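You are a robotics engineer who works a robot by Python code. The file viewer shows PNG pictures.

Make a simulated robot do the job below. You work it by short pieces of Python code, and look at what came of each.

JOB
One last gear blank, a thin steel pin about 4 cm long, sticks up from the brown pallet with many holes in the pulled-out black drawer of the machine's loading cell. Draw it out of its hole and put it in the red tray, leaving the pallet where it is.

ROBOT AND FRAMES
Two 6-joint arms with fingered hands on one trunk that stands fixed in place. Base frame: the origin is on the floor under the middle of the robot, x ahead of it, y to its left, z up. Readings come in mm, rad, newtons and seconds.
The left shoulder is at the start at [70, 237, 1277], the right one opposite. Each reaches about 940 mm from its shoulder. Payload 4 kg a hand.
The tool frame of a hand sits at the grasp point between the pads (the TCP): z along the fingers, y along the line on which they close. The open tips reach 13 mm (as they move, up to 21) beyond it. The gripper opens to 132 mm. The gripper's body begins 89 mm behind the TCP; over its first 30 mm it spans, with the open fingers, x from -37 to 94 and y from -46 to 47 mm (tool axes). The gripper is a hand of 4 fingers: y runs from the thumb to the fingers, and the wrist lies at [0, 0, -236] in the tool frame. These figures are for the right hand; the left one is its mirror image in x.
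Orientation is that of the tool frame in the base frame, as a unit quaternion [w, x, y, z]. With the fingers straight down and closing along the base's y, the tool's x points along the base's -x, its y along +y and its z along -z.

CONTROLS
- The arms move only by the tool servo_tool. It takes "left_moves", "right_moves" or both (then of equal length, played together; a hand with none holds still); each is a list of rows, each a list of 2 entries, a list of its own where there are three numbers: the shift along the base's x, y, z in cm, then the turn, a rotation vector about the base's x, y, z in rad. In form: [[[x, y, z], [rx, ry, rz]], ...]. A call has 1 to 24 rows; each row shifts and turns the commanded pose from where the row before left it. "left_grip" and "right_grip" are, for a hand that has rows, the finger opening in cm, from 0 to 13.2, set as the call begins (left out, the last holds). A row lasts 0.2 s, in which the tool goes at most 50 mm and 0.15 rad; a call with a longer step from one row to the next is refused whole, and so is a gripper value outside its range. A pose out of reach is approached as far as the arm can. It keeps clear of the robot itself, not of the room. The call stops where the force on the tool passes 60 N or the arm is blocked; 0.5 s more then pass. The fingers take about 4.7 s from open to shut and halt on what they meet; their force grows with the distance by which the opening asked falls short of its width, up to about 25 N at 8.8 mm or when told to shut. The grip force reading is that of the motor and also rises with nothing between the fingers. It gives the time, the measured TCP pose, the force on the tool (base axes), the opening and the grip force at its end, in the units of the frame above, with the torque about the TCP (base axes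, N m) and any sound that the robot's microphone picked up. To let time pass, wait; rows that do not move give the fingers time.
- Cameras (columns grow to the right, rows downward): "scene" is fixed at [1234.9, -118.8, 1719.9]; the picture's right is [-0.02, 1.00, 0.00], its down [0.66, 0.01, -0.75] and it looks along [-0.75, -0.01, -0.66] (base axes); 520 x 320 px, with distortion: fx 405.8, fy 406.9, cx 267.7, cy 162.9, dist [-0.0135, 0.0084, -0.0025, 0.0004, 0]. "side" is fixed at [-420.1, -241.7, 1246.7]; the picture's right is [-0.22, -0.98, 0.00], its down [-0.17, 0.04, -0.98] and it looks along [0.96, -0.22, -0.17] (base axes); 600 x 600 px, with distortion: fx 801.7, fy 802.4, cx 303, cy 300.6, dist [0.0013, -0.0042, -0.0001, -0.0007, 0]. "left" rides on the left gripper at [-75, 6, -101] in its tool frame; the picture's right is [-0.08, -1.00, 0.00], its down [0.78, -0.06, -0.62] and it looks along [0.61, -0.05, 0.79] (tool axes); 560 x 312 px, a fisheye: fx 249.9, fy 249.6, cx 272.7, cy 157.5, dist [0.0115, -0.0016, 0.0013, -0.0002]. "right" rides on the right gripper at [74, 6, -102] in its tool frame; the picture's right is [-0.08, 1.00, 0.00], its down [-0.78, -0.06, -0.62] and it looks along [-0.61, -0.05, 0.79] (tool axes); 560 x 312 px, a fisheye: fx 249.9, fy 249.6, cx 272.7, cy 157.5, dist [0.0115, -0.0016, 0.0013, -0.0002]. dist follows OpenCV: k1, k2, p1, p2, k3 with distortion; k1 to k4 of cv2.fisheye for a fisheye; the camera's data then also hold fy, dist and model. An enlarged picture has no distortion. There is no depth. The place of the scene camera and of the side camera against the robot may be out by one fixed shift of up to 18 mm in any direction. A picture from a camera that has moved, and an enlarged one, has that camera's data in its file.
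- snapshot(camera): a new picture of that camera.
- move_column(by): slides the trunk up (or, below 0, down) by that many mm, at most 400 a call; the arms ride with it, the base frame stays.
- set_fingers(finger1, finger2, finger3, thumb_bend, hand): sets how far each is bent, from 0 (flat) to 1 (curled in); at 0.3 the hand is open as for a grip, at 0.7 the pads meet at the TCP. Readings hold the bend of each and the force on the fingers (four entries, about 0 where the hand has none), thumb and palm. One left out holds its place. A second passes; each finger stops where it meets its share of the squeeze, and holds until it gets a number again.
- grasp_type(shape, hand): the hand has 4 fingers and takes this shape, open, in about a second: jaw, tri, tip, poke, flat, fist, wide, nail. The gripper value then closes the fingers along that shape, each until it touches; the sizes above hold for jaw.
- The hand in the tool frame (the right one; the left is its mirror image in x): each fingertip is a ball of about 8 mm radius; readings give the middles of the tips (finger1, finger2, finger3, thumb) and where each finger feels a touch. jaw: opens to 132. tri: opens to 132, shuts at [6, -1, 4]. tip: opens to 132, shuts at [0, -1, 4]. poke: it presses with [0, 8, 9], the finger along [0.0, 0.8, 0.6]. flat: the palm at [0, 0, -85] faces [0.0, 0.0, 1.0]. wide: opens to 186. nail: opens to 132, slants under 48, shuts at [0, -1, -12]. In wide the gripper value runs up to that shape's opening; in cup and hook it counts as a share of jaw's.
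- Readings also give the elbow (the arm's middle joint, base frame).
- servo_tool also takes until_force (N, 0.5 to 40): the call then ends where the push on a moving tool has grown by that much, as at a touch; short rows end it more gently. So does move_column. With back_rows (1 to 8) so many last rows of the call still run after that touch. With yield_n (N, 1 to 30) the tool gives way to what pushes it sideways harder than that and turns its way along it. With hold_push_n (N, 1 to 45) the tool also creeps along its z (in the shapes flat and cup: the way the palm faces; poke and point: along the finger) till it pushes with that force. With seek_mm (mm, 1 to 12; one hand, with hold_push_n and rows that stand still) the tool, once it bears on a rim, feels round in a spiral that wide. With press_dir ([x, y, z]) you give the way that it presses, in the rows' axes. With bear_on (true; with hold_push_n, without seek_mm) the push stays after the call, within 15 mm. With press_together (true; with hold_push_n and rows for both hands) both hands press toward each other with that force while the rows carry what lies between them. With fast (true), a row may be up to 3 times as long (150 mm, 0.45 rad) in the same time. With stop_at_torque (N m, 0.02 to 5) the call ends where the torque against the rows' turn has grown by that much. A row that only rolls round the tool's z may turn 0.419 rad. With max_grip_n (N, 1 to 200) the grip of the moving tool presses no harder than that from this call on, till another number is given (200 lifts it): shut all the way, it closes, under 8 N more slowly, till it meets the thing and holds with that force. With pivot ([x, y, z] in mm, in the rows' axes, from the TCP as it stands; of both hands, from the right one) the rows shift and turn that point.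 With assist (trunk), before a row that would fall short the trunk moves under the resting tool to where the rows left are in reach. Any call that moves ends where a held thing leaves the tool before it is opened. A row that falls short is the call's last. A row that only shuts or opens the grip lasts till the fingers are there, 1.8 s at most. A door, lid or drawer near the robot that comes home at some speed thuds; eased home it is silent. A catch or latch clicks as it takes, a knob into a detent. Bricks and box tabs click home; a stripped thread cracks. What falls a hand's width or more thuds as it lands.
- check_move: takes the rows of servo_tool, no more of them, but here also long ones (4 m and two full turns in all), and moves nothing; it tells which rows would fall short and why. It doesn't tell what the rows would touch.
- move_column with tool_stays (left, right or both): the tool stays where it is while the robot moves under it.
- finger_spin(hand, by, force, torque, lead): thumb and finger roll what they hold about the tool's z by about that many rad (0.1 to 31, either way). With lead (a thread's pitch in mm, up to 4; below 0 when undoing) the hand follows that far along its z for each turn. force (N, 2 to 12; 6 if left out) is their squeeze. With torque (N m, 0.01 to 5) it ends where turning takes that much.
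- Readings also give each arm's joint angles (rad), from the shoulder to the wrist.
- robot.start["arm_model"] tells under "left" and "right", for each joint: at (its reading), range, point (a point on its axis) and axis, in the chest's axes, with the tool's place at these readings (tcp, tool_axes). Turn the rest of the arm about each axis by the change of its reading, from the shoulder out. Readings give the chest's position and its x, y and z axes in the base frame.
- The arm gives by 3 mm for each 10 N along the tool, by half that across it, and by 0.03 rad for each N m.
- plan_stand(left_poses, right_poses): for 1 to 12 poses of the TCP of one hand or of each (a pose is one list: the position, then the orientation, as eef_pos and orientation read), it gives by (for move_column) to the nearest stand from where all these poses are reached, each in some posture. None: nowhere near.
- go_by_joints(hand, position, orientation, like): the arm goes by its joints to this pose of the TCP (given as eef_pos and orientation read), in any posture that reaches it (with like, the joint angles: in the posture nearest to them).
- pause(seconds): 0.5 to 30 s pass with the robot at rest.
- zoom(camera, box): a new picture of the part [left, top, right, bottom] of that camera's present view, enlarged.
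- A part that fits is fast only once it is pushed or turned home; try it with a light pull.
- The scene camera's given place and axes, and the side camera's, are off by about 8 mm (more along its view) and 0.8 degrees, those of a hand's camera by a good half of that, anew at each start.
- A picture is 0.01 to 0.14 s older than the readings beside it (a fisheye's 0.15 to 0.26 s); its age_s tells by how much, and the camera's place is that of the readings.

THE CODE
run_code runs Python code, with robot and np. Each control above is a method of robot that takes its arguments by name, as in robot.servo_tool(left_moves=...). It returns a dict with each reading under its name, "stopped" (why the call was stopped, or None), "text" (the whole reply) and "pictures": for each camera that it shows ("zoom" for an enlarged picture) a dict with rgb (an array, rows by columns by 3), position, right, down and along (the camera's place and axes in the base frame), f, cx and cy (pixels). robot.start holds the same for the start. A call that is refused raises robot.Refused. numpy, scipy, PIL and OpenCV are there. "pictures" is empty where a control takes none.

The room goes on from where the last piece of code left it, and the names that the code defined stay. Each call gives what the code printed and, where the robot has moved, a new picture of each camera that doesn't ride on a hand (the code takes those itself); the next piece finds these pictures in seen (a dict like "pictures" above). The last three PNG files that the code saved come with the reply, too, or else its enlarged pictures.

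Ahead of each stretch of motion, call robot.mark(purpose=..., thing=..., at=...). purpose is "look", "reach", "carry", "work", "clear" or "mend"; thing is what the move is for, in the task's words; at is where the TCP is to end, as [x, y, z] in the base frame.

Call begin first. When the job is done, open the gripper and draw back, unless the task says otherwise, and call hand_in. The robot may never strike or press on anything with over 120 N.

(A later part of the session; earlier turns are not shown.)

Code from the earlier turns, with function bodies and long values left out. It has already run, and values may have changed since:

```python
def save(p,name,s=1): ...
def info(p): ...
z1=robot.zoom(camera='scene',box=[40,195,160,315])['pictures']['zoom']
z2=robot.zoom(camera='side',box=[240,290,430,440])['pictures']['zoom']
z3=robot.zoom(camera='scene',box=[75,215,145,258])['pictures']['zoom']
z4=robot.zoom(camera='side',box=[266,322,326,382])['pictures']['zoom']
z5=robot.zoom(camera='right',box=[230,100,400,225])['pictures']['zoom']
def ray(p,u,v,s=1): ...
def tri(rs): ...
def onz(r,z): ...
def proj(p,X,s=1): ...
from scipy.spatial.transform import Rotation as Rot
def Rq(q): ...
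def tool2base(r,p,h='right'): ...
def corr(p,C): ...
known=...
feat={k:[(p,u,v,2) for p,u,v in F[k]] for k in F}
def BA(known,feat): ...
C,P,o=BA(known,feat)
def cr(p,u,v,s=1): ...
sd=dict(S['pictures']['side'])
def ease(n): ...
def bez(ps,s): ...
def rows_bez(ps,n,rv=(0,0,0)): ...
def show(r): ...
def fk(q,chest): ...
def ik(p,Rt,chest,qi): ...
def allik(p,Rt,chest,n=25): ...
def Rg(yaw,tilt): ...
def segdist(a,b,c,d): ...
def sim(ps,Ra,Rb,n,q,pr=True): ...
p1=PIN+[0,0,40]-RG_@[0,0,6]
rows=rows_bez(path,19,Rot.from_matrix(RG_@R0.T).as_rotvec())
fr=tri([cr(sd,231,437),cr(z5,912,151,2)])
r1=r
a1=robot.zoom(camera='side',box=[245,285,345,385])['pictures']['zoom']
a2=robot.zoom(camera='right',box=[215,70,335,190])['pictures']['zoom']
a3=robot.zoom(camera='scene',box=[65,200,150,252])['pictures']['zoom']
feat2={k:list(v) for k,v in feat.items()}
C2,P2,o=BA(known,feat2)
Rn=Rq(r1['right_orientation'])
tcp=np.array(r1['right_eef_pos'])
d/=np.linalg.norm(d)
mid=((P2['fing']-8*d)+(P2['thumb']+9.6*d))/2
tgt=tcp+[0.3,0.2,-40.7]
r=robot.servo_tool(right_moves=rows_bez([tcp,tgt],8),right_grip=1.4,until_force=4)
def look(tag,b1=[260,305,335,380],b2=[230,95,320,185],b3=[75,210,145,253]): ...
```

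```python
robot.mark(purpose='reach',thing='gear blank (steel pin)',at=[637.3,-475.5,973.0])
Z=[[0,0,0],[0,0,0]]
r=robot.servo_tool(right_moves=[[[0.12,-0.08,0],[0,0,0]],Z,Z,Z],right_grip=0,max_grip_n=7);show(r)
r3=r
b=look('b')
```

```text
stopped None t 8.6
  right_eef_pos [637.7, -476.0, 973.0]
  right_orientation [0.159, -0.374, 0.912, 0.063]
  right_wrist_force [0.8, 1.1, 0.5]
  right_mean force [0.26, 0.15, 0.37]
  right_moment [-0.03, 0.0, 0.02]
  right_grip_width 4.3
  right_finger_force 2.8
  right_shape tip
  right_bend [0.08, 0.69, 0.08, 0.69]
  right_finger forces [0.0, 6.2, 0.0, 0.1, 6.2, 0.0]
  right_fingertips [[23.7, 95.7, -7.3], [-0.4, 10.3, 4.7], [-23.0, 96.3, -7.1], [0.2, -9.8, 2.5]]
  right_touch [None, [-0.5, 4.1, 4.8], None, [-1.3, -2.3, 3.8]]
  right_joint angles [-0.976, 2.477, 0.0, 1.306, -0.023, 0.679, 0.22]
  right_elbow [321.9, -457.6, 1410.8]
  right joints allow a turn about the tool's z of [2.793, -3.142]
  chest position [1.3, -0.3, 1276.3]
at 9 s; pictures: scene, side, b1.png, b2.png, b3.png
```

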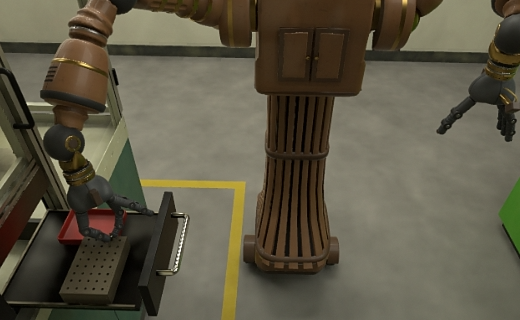

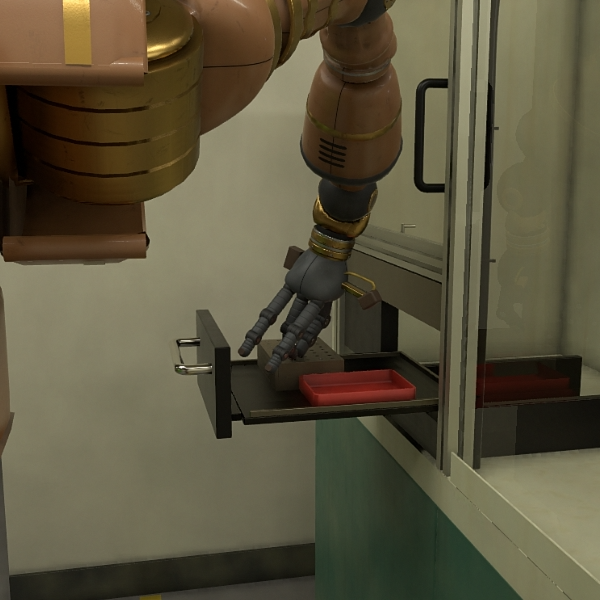

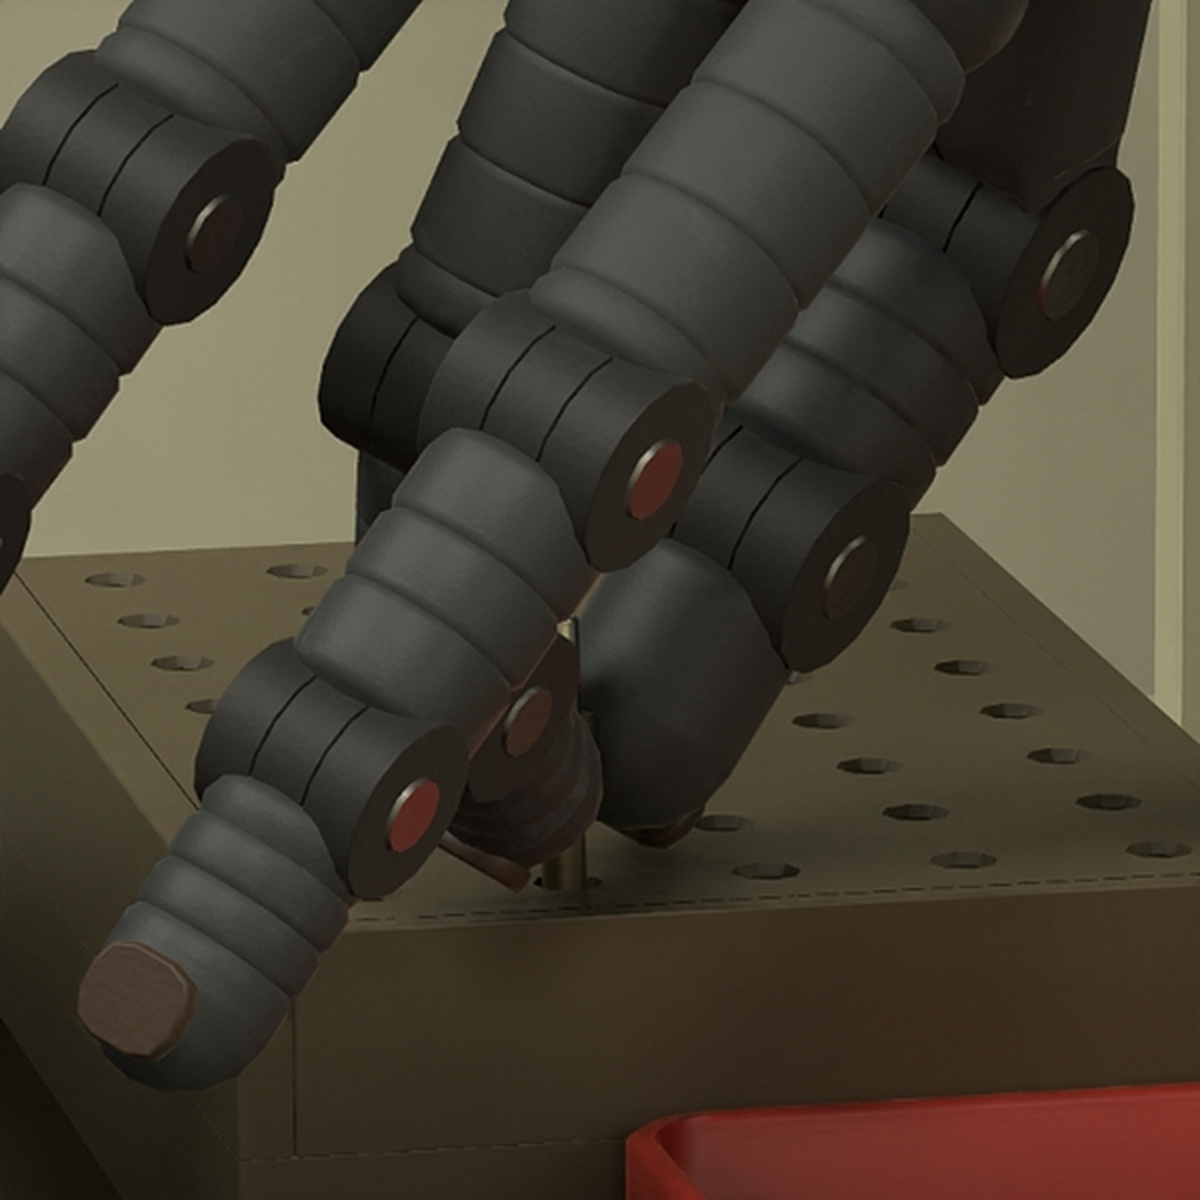

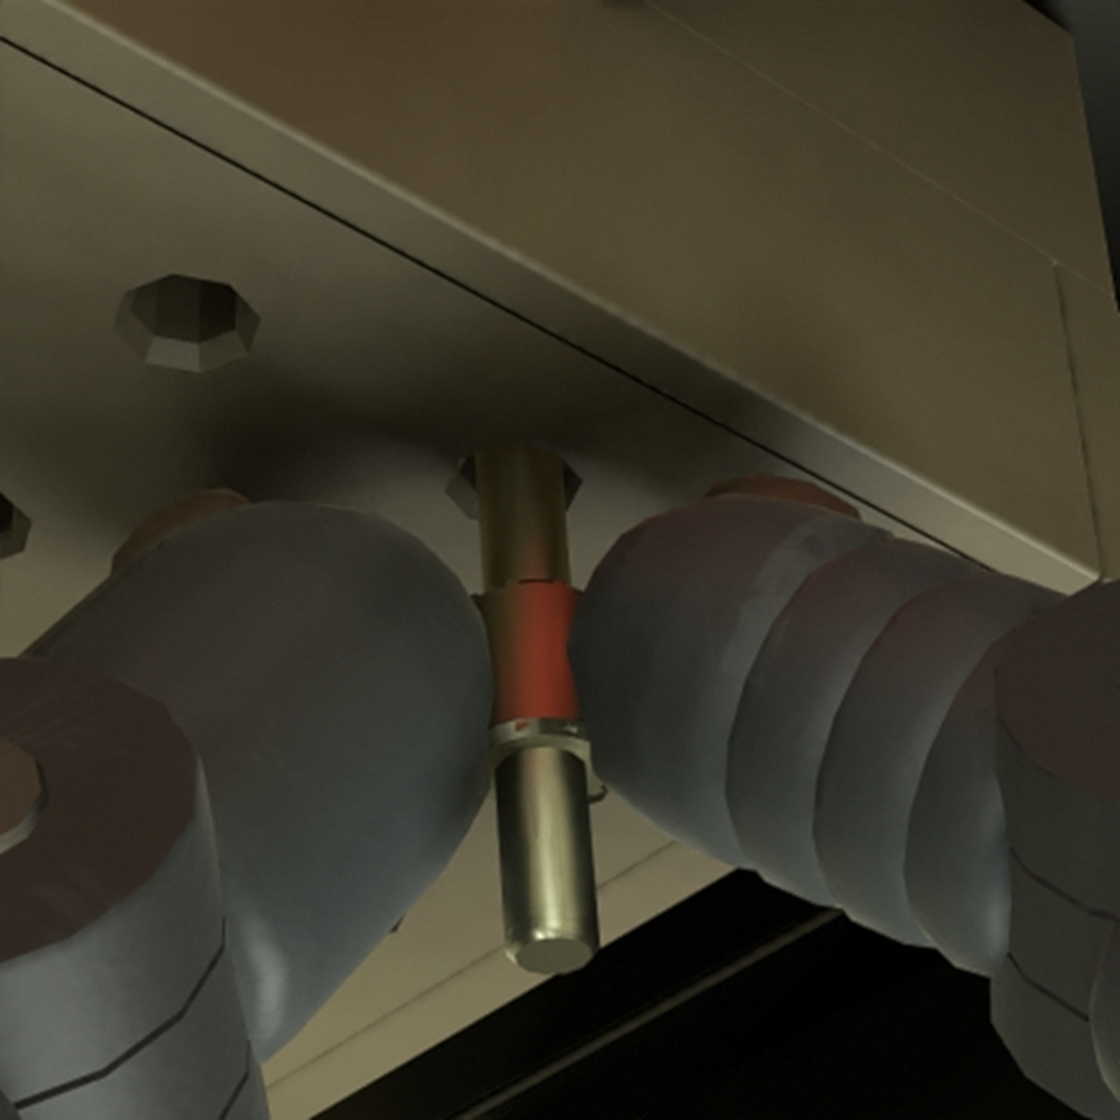

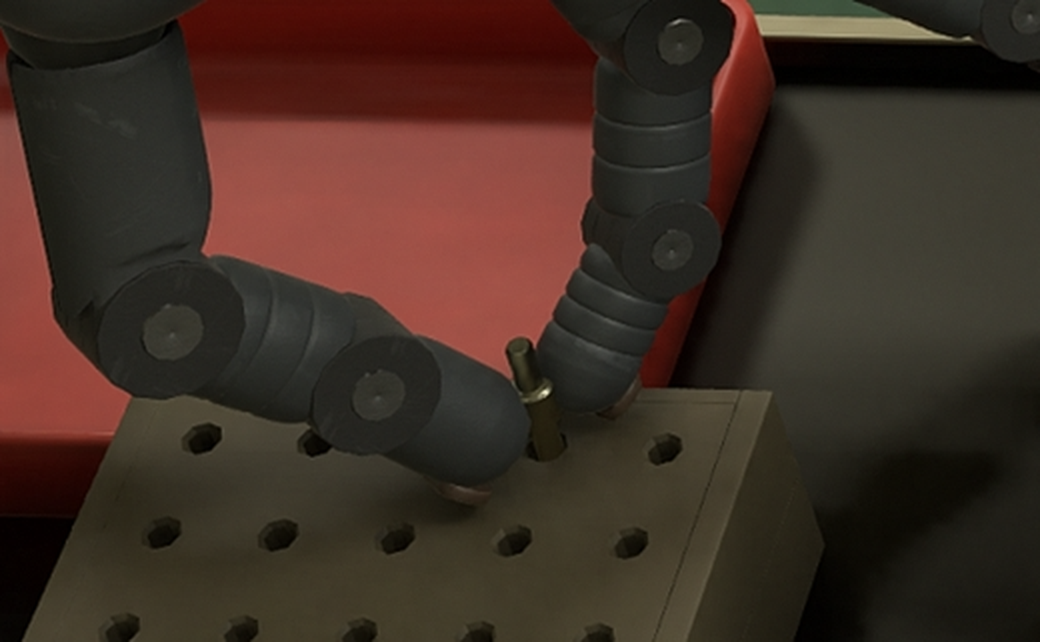

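```python
t3=np.array(r3['right_eef_pos']);t4=t3+[0,0,35]
robot.mark(purpose='work',thing='gear blank (steel pin), drawn out of its hole',at=[float(v) for v in t4])
r=robot.servo_tool(right_moves=rows_bez([t3,t4],9),until_force=5);show(r)
r4=r
b=look('b',b1=[260,295,335,370],b2=[220,65,330,175],b3=[70,200,150,250])
```

```text
stopped None t 10.7
  right_eef_pos [638.5, -476.1, 1006.9]
  right_orientation [0.159, -0.374, 0.912, 0.063]
  right_wrist_force [-0.6, 0.1, 0.3]
  right_moment [0.01, 0.02, 0.0]
  right_grip_width 4.3
  right_finger_force 3.1
  right_shape tip
  right_bend [0.13, 0.69, 0.13, 0.69]
  right_finger forces [0.0, 2.9, 0.1, 0.0, 3.1, 0.1]
  right_fingertips [[23.2, 90.0, -1.6], [-0.4, 10.3, 4.7], [-23.4, 90.1, -2.1], [-0.8, -9.9, 3.9]]
  right_touch [None, [-0.9, 4.2, 5.2], None, [-2.0, -3.5, 4.9]]
  right_joint angles [-0.897, 2.468, 0.0, 1.321, -0.094, 0.728, 0.284]
  right_elbow [307.8, -463.9, 1428.2]
  right joints allow a turn about the tool's z of [2.618, -3.142]
  chest position [1.2, -0.3, 1276.3]
at 11 s; pictures: scene, side, b1.png, b2.png, b3.png
```

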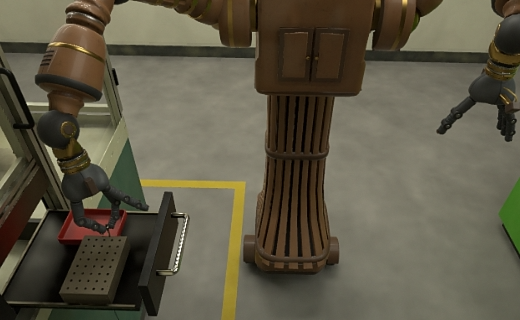

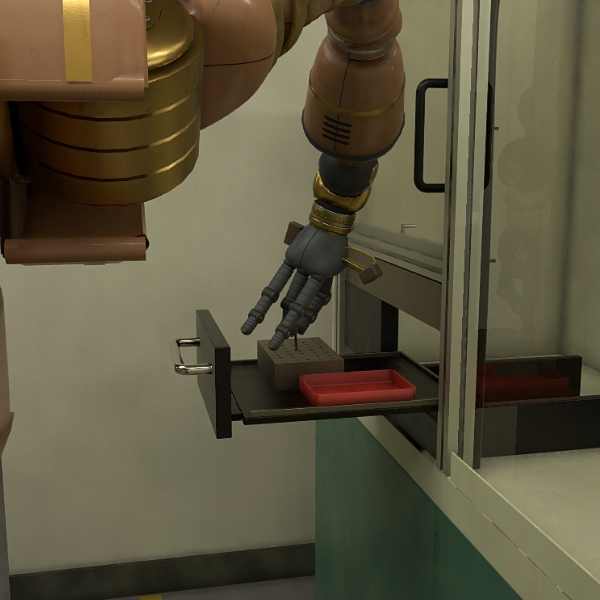

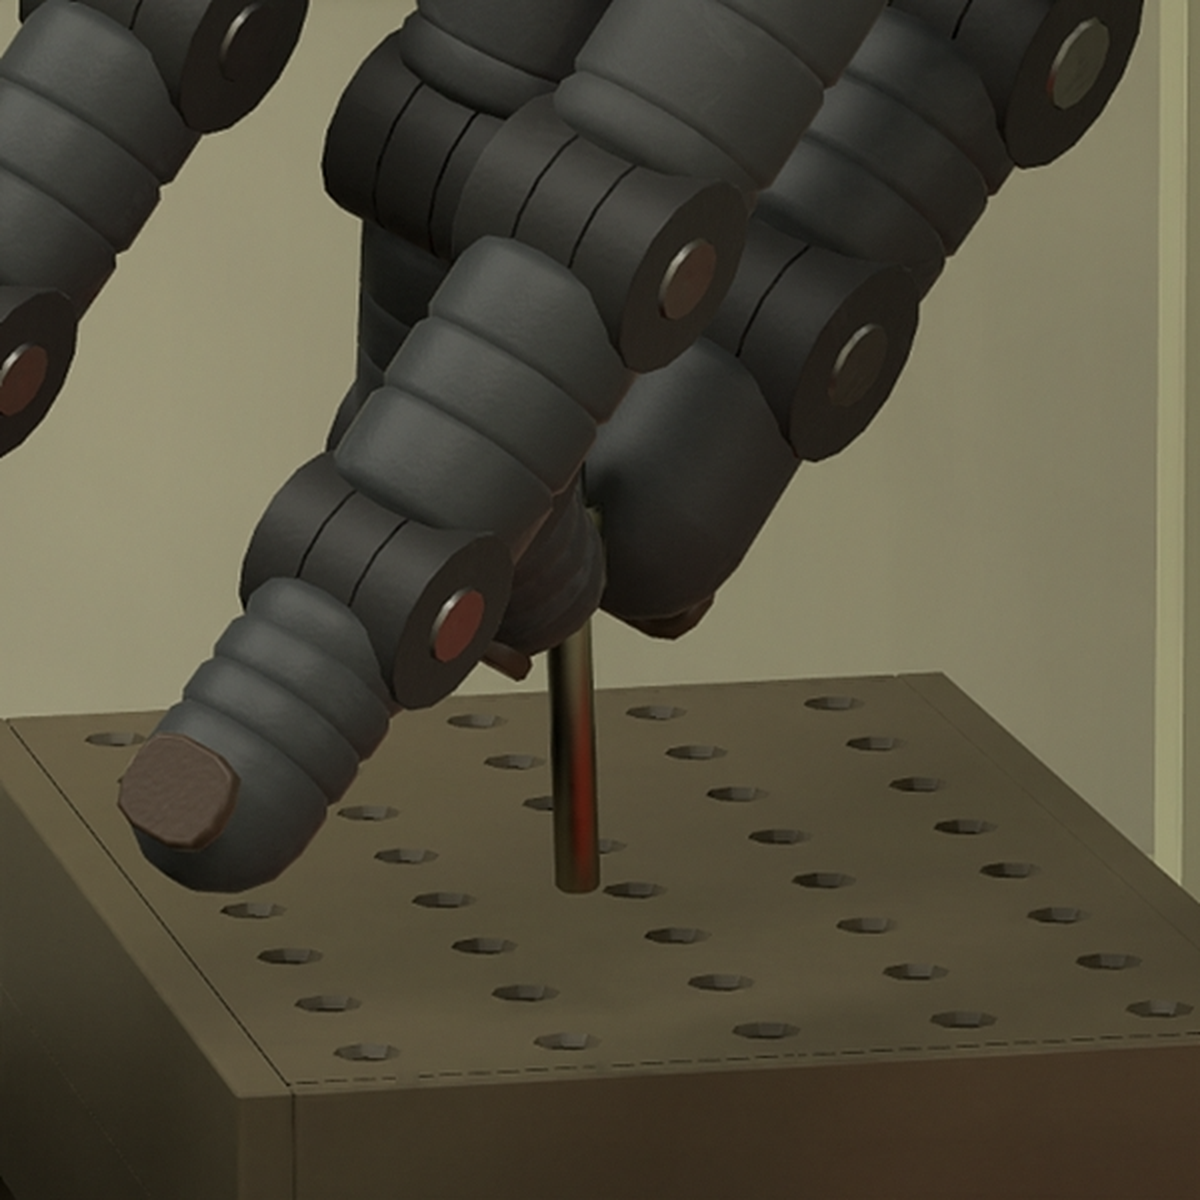

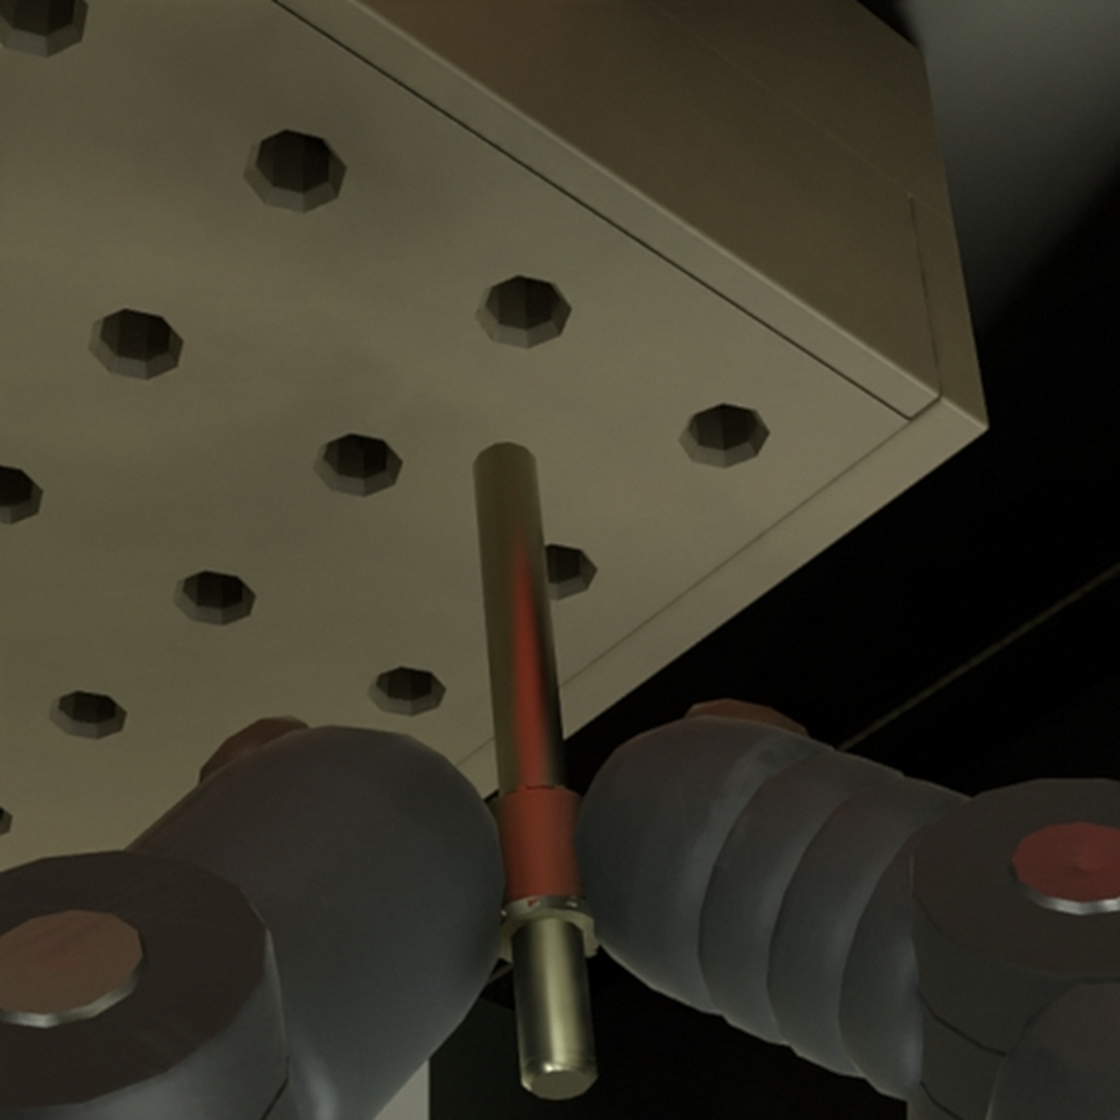

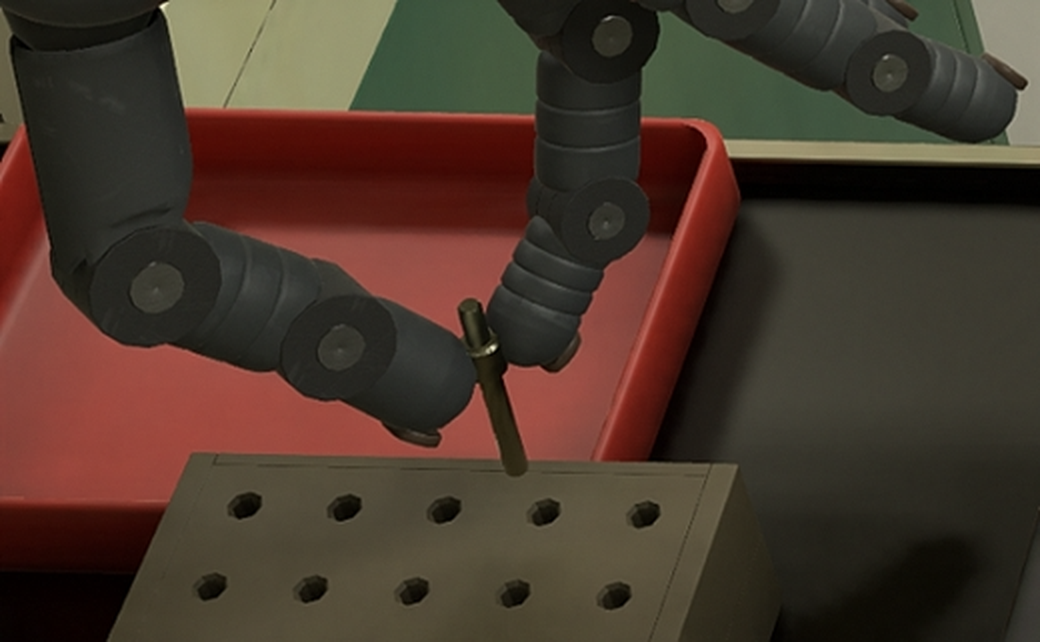

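```python
C=C2
tipb=tri([cr(b[0],578,888,2),cr(b[1],504,467,2),cr(b[2],516,467,2)]);print('tip',tipb)
topb=tri([cr(b[1],560,1082,2),cr(b[2],470,306,2)]);print('top',topb)
Rn=Rq(r4['right_orientation']);t4=np.array(r4['right_eef_pos'])
tip_t=Rn.T@(tipb[0]-t4);top_t=Rn.T@(topb[0]-t4);print(tip_t,top_t)
print('tray n+',tri([cr(z1,328,41),cr(z2,238,393),cr(z5,566,259,2)]))
print('tray f-',tri([cr(z1,150,117),cr(z2,481,316),cr(z5,133,553,2)]))
print('pallet bottom',tri([cr(z2,110,381),cr(z5,654,486,2)]))
for z in (917,919,921): print(z,'floor edge near',onz(cr(z3,400,45,2),z),'far',onz(cr(z5,340,504,2),z))
print('rim inner near',onz(cr(z5,330,279,2),936.3),'far',onz(cr(z5,340,539,2),936.3))
Rp=Rg(45,-3)
tp=np.array([562,-534,920.5])-Rp@tip_t;print('place tcp',tp,'top',tp+Rp@top_t)
pathc=[t4,t4+[-35,-30,6],tp+[0,0,50],tp+[0,0,5]]
q=sim(pathc,Rn,Rp,12,np.array(r4['right_joint angles']))
rowsc=rows_bez(pathc,12,Rot.from_matrix(Rp@Rn.T).as_rotvec())
print(robot.check_move(right_moves=rowsc+[[[0,0,-0.8],[0,0,0]]])['text'])
```

```text
tip (array([ 638.6, -474.3,  970.1]), [1.5, 1.5, 0.4])
top (array([ 638.3, -471.5, 1014.6]), [0.5, 0.5])
[11.13815061  1.36025558 35.09389271] [-5.50293245  3.38716916 -6.22373035]
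tray n+ (array([ 528.7, -476.8,  936.7]), [0.2, 0.5, 0.5])
tray f- (array([ 622. , -611.7,  936.2]), [2.3, 1.4, 1.1])
pallet bottom (array([ 625.5, -441.9,  915.8]), [0.1, 0.1])
917 floor edge near [ 538.6 -538.2  917. ] far [ 623.4 -545.   917. ]
919 floor edge near [ 540.3 -537.1  919. ] far [ 621.9 -545.   919. ]
921 floor edge near [ 542.  -536.1  921. ] far [ 620.4 -545.   921. ]
rim inner near [ 529.2 -543.   936.3] far [ 622.8 -545.6  936.3]
place tcp [ 572.12563771 -525.79805418  954.96287199] top [ 573.84669784 -519.28681347  960.89007171]
[ 636. -478. 1007.] [-0.9   2.47  0.    1.32 -0.11  0.73  0.3 ] 0.0 elb [ 309. -461. 1427.] arm-handle 91 arm-post 128 cam-post 110 cam-handle 137
[ 631. -483. 1008.] [-0.88  2.46  0.    1.33 -0.16  0.74  0.33] 0.0 elb [ 306. -463. 1429.] arm-handle 89 arm-post 125 cam-post 104 cam-handle 132
[ 622. -489. 1009.] [-0.87  2.45  0.    1.34 -0.22  0.75  0.37] 0.0 elb [ 302. -466. 1431.] arm-handle 87 arm-post 123 cam-post 96 cam-handle 126
[ 612. -497. 1008.] [-0.86  2.44  0.    1.35 -0.29  0.77  0.42] 0.0 elb [ 298. -469. 1432.] arm-handle 84 arm-post 120 cam-post 88 cam-handle 119
[ 602. -505. 1007.] [-0.85  2.43  0.    1.36 -0.37  0.79  0.47] 0.0 elb [ 295. -471. 1433.] arm-handle 83 arm-post 119 cam-post 79 cam-handle 115
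[ 592. -512. 1003.] [-0.84  2.43  0.    1.37 -0.44  0.8   0.51] 0.0 elb [ 294. -472. 1433.] arm-handle 83 arm-post 119 cam-post 73 cam-handle 113
[ 584. -518.  996.] [-0.85  2.43  0.    1.38 -0.49  0.82  0.55] 0.0 elb [ 296. -471. 1432.] arm-handle 86 arm-post 121 cam-post 68 cam-handle 115
[ 578. -522.  988.] [-0.87  2.44  0.    1.37 -0.52  0.82  0.58] 0.0 elb [ 301. -467. 1429.] arm-handle 90 arm-post 125 cam-post 66 cam-handle 119
[ 574. -524.  978.] [-0.9   2.46  0.    1.37 -0.54  0.83  0.61] 0.0 elb [ 309. -463. 1424.] arm-handle 95 arm-post 130 cam-post 67 cam-handle 125
[ 573. -525.  969.] [-0.93  2.48  0.    1.36 -0.55  0.83  0.62] 0.0 elb [ 316. -458. 1420.] arm-handle 100 arm-post 136 cam-post 68 cam-handle 131
[ 572. -526.  963.] [-0.96  2.49  0.    1.34 -0.55  0.83  0.63] 0.0 elb [ 322. -454. 1416.] arm-handle 104 arm-post 140 cam-post 70 cam-handle 136
[ 572. -526.  960.] [-0.97  2.5   0.    1.34 -0.55  0.83  0.63] 0.0 elb [ 324. -452. 1414.] arm-handle 105 arm-post 142 cam-post 71 cam-handle 138
every row is in reach
right fingertips at the last pose, as now bent (base frame): [[491.0, -478.0, 956.0], [564.0, -518.0, 948.0], [524.0, -446.0, 954.0], [578.0, -532.0, 949.0]]
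at 11 s; pictures: scene, side
```

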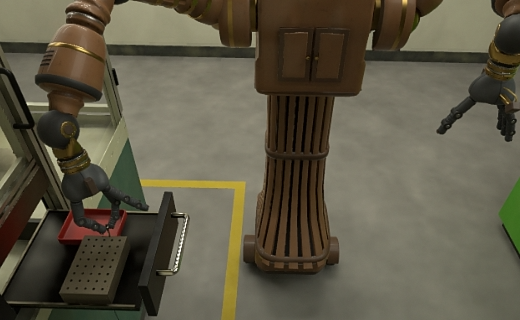

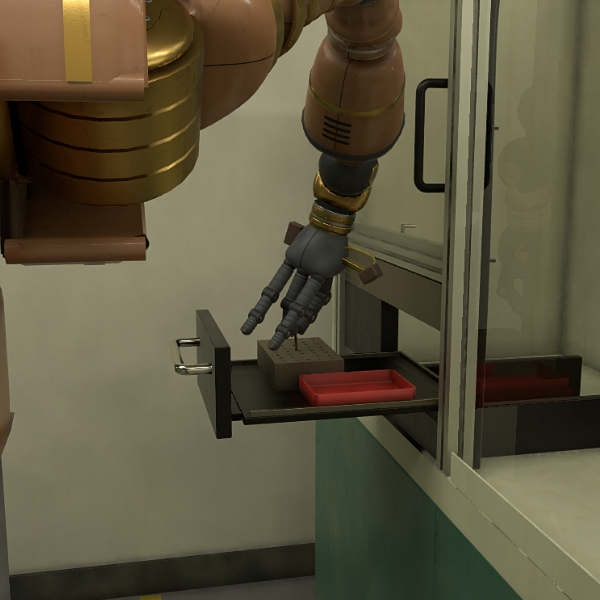

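```python
pathc=[t4,t4+[-35,-30,6],tp+[0,0,50],tp]
rowsc=rows_bez(pathc,13,Rot.from_matrix(Rp@Rn.T).as_rotvec())
robot.mark(purpose='carry',thing='gear blank (steel pin) to the red tray',at=[float(v) for v in tp])
r=robot.servo_tool(right_moves=rowsc);show(r)
r5=r
b=look('b',b1=[290,320,400,430],b2=[200,50,350,200],b3=[50,195,145,253])
```

```text
stopped None t 13.6
  right_eef_pos [571.4, -526.4, 956.6]
  right_orientation [-0.022, -0.383, 0.923, -0.006]
  right_wrist_force [-0.2, 0.1, 0.0]
  right_moment [-0.02, -0.01, 0.0]
  right_grip_width 4.3
  right_finger_force 2.6
  right_shape tip
  right_bend [0.13, 0.69, 0.13, 0.69]
  right_finger forces [0.0, 2.9, 0.0, 0.0, 2.8, 0.0]
  right_fingertips [[23.2, 90.0, -1.6], [-0.4, 10.3, 4.7], [-23.4, 90.1, -2.1], [-0.1, -9.8, 3.5]]
  right_touch [None, [-1.3, 4.5, 4.9], None, [-1.3, -2.9, 4.5]]
  right_joint angles [-0.974, 2.496, 0.0, 1.333, -0.539, 0.826, 0.616]
  right_elbow [323.9, -450.1, 1411.6]
  right joints allow a turn about the tool's z of [2.269, -3.491]
  chest position [1.1, -0.3, 1276.3]
at 14 s; pictures: scene, side, b1.png, b2.png, b3.png
```

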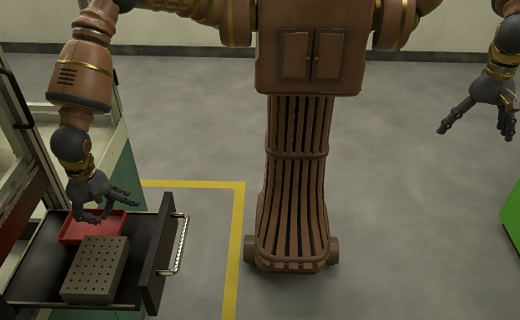

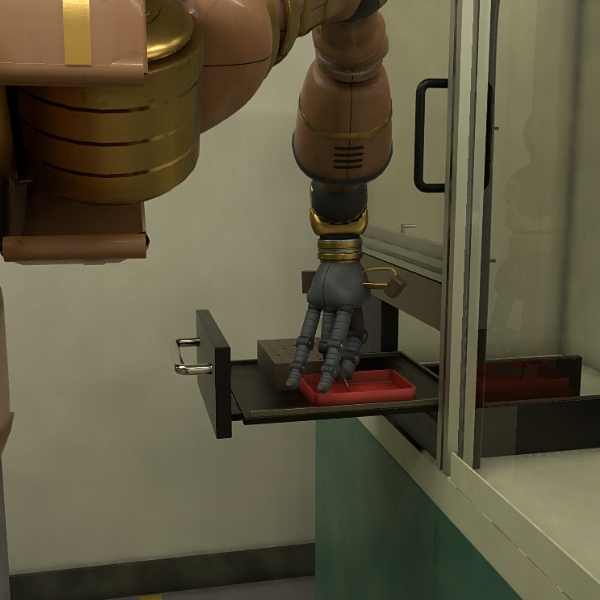

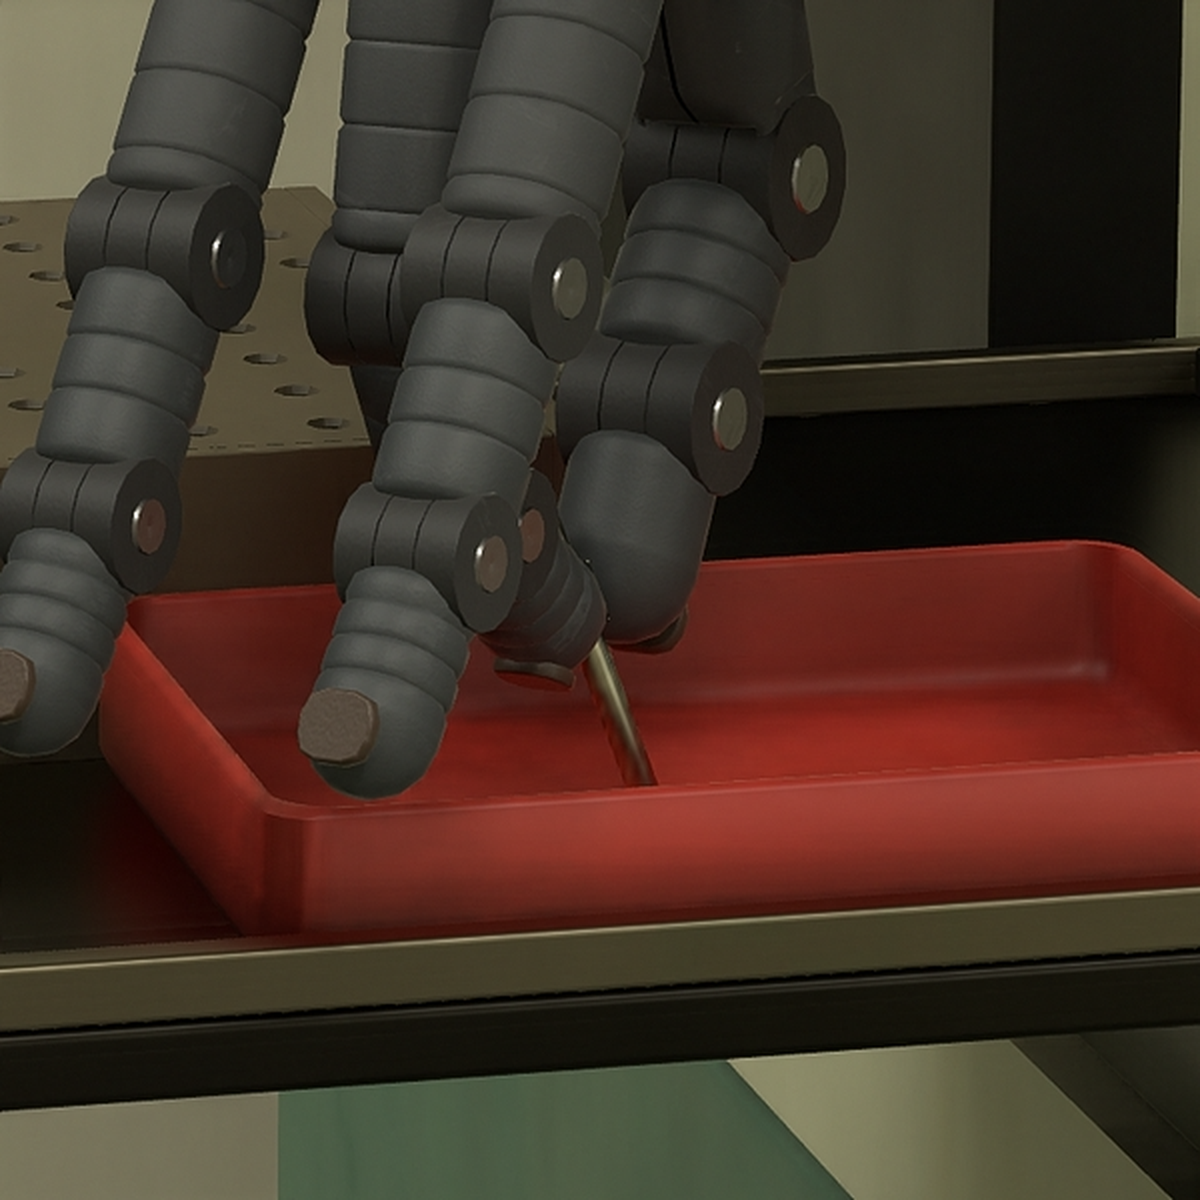

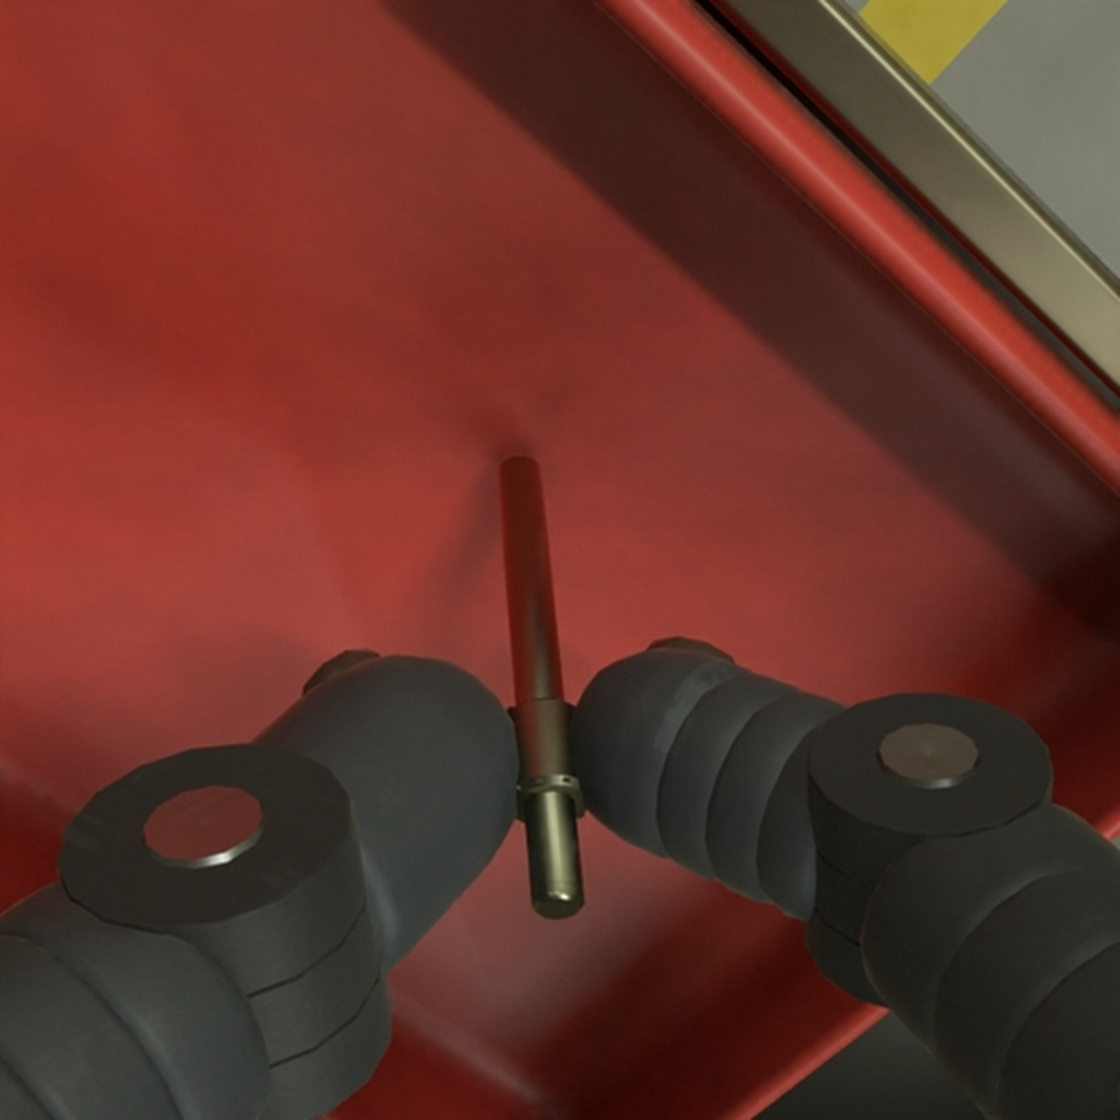

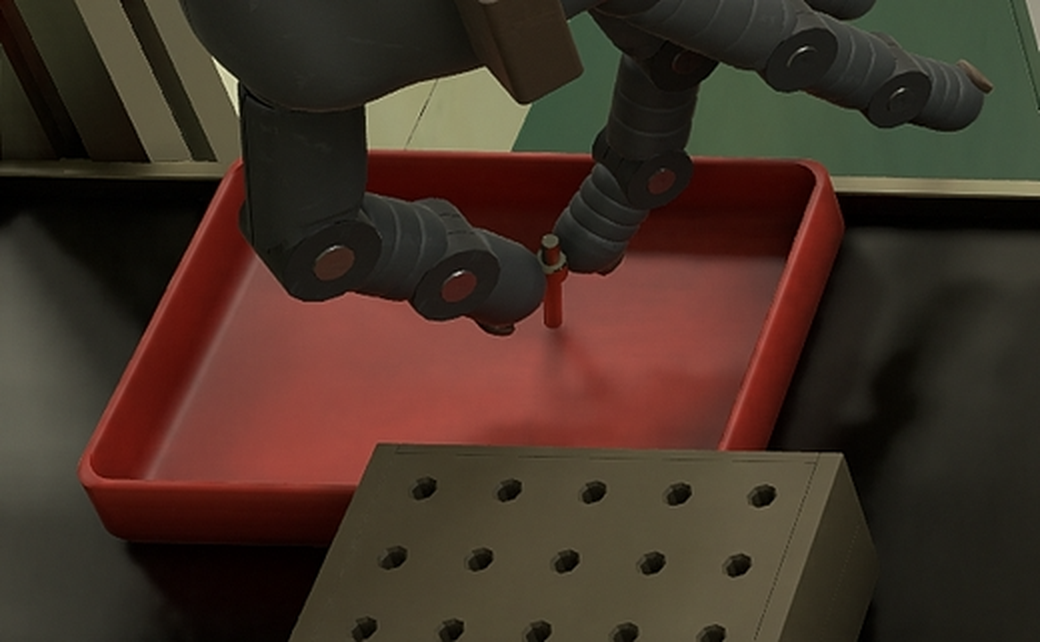

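```python
t5=np.array(r5['right_eef_pos'])+[0,0,-3.5]
robot.mark(purpose='carry',thing='gear blank (steel pin) to the red tray',at=[float(v) for v in t5])
r=robot.servo_tool(right_moves=[[[0,0,-0.2],[0,0,0]],[[0,0,-0.15],[0,0,0]]],until_force=2.5);show(r)
robot.mark(purpose='clear',thing='gear blank (steel pin)',at=[float(v) for v in t5])
r=robot.servo_tool(right_moves=[Z],right_grip=2.6);show(r)
r6=r
b=look('b',b1=[290,320,400,430],b2=[190,40,370,220],b3=[50,195,145,253])
```

```text
stopped stopped in row 2 (right hand): the force on the tool changed by as much as was asked; the commanded pose now lies on the row's line, as far along as the tool got t 14.9
  right_eef_pos [571.9, -524.8, 953.5]
  right_orientation [-0.022, -0.383, 0.923, -0.006]
  right_wrist_force [0.3, -0.3, 0.7]
  right_moment [-0.02, 0.0, -0.02]
  right_grip_width 3.9
  right_finger_force 5.2
  right_shape tip
  right_bend [0.12, 0.69, 0.12, 0.7]
  right_finger forces [0.0, 5.0, 0.1, 0.1, 5.0, 0.1]
  right_fingertips [[23.0, 92.0, -3.1], [-0.4, 10.3, 4.7], [-22.9, 90.7, -2.7], [-0.1, -9.8, 3.5]]
  right_touch [None, [-0.8, 4.2, 5.7], None, [-1.0, -2.3, 3.6]]
  right_joint angles [-0.981, 2.499, 0.0, 1.33, -0.534, 0.824, 0.613]
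  right_elbow [323.2, -453.9, 1408.2]
  right joints allow a turn about the tool's z of [2.269, -3.491]
  chest position [1.1, -0.0, 1276.3]
stopped None t 16.4
  right_eef_pos [571.9, -525.0, 953.0]
  right_orientation [-0.022, -0.383, 0.923, -0.006]
  right_wrist_force [-0.9, -0.2, -0.3]
  right_mean force [0.1, 0.31, 0.47]
  right_moment [0.02, 0.02, 0.03]
  right_grip_width 25.6
  right_finger_force 0.2
  right_shape tip
  right_bend [0.03, 0.62, 0.03, 0.62]
  right_finger forces [0.0, 0.0, 0.1, 0.0, 0.0, 0.0]
  right_fingertips [[23.0, 99.5, -8.5], [-0.2, 20.8, 5.3], [-22.8, 100.7, -8.7], [-1.1, -23.0, 4.0]]
  right_joint angles [-0.981, 2.499, 0.0, 1.33, -0.534, 0.822, 0.613]
  right_elbow [323.2, -453.9, 1408.2]
  right joints allow a turn about the tool's z of [2.269, -3.491]
  chest position [1.2, -0.3, 1276.3]
at 16 s; pictures: scene, side, b1.png, b2.png, b3.png
```

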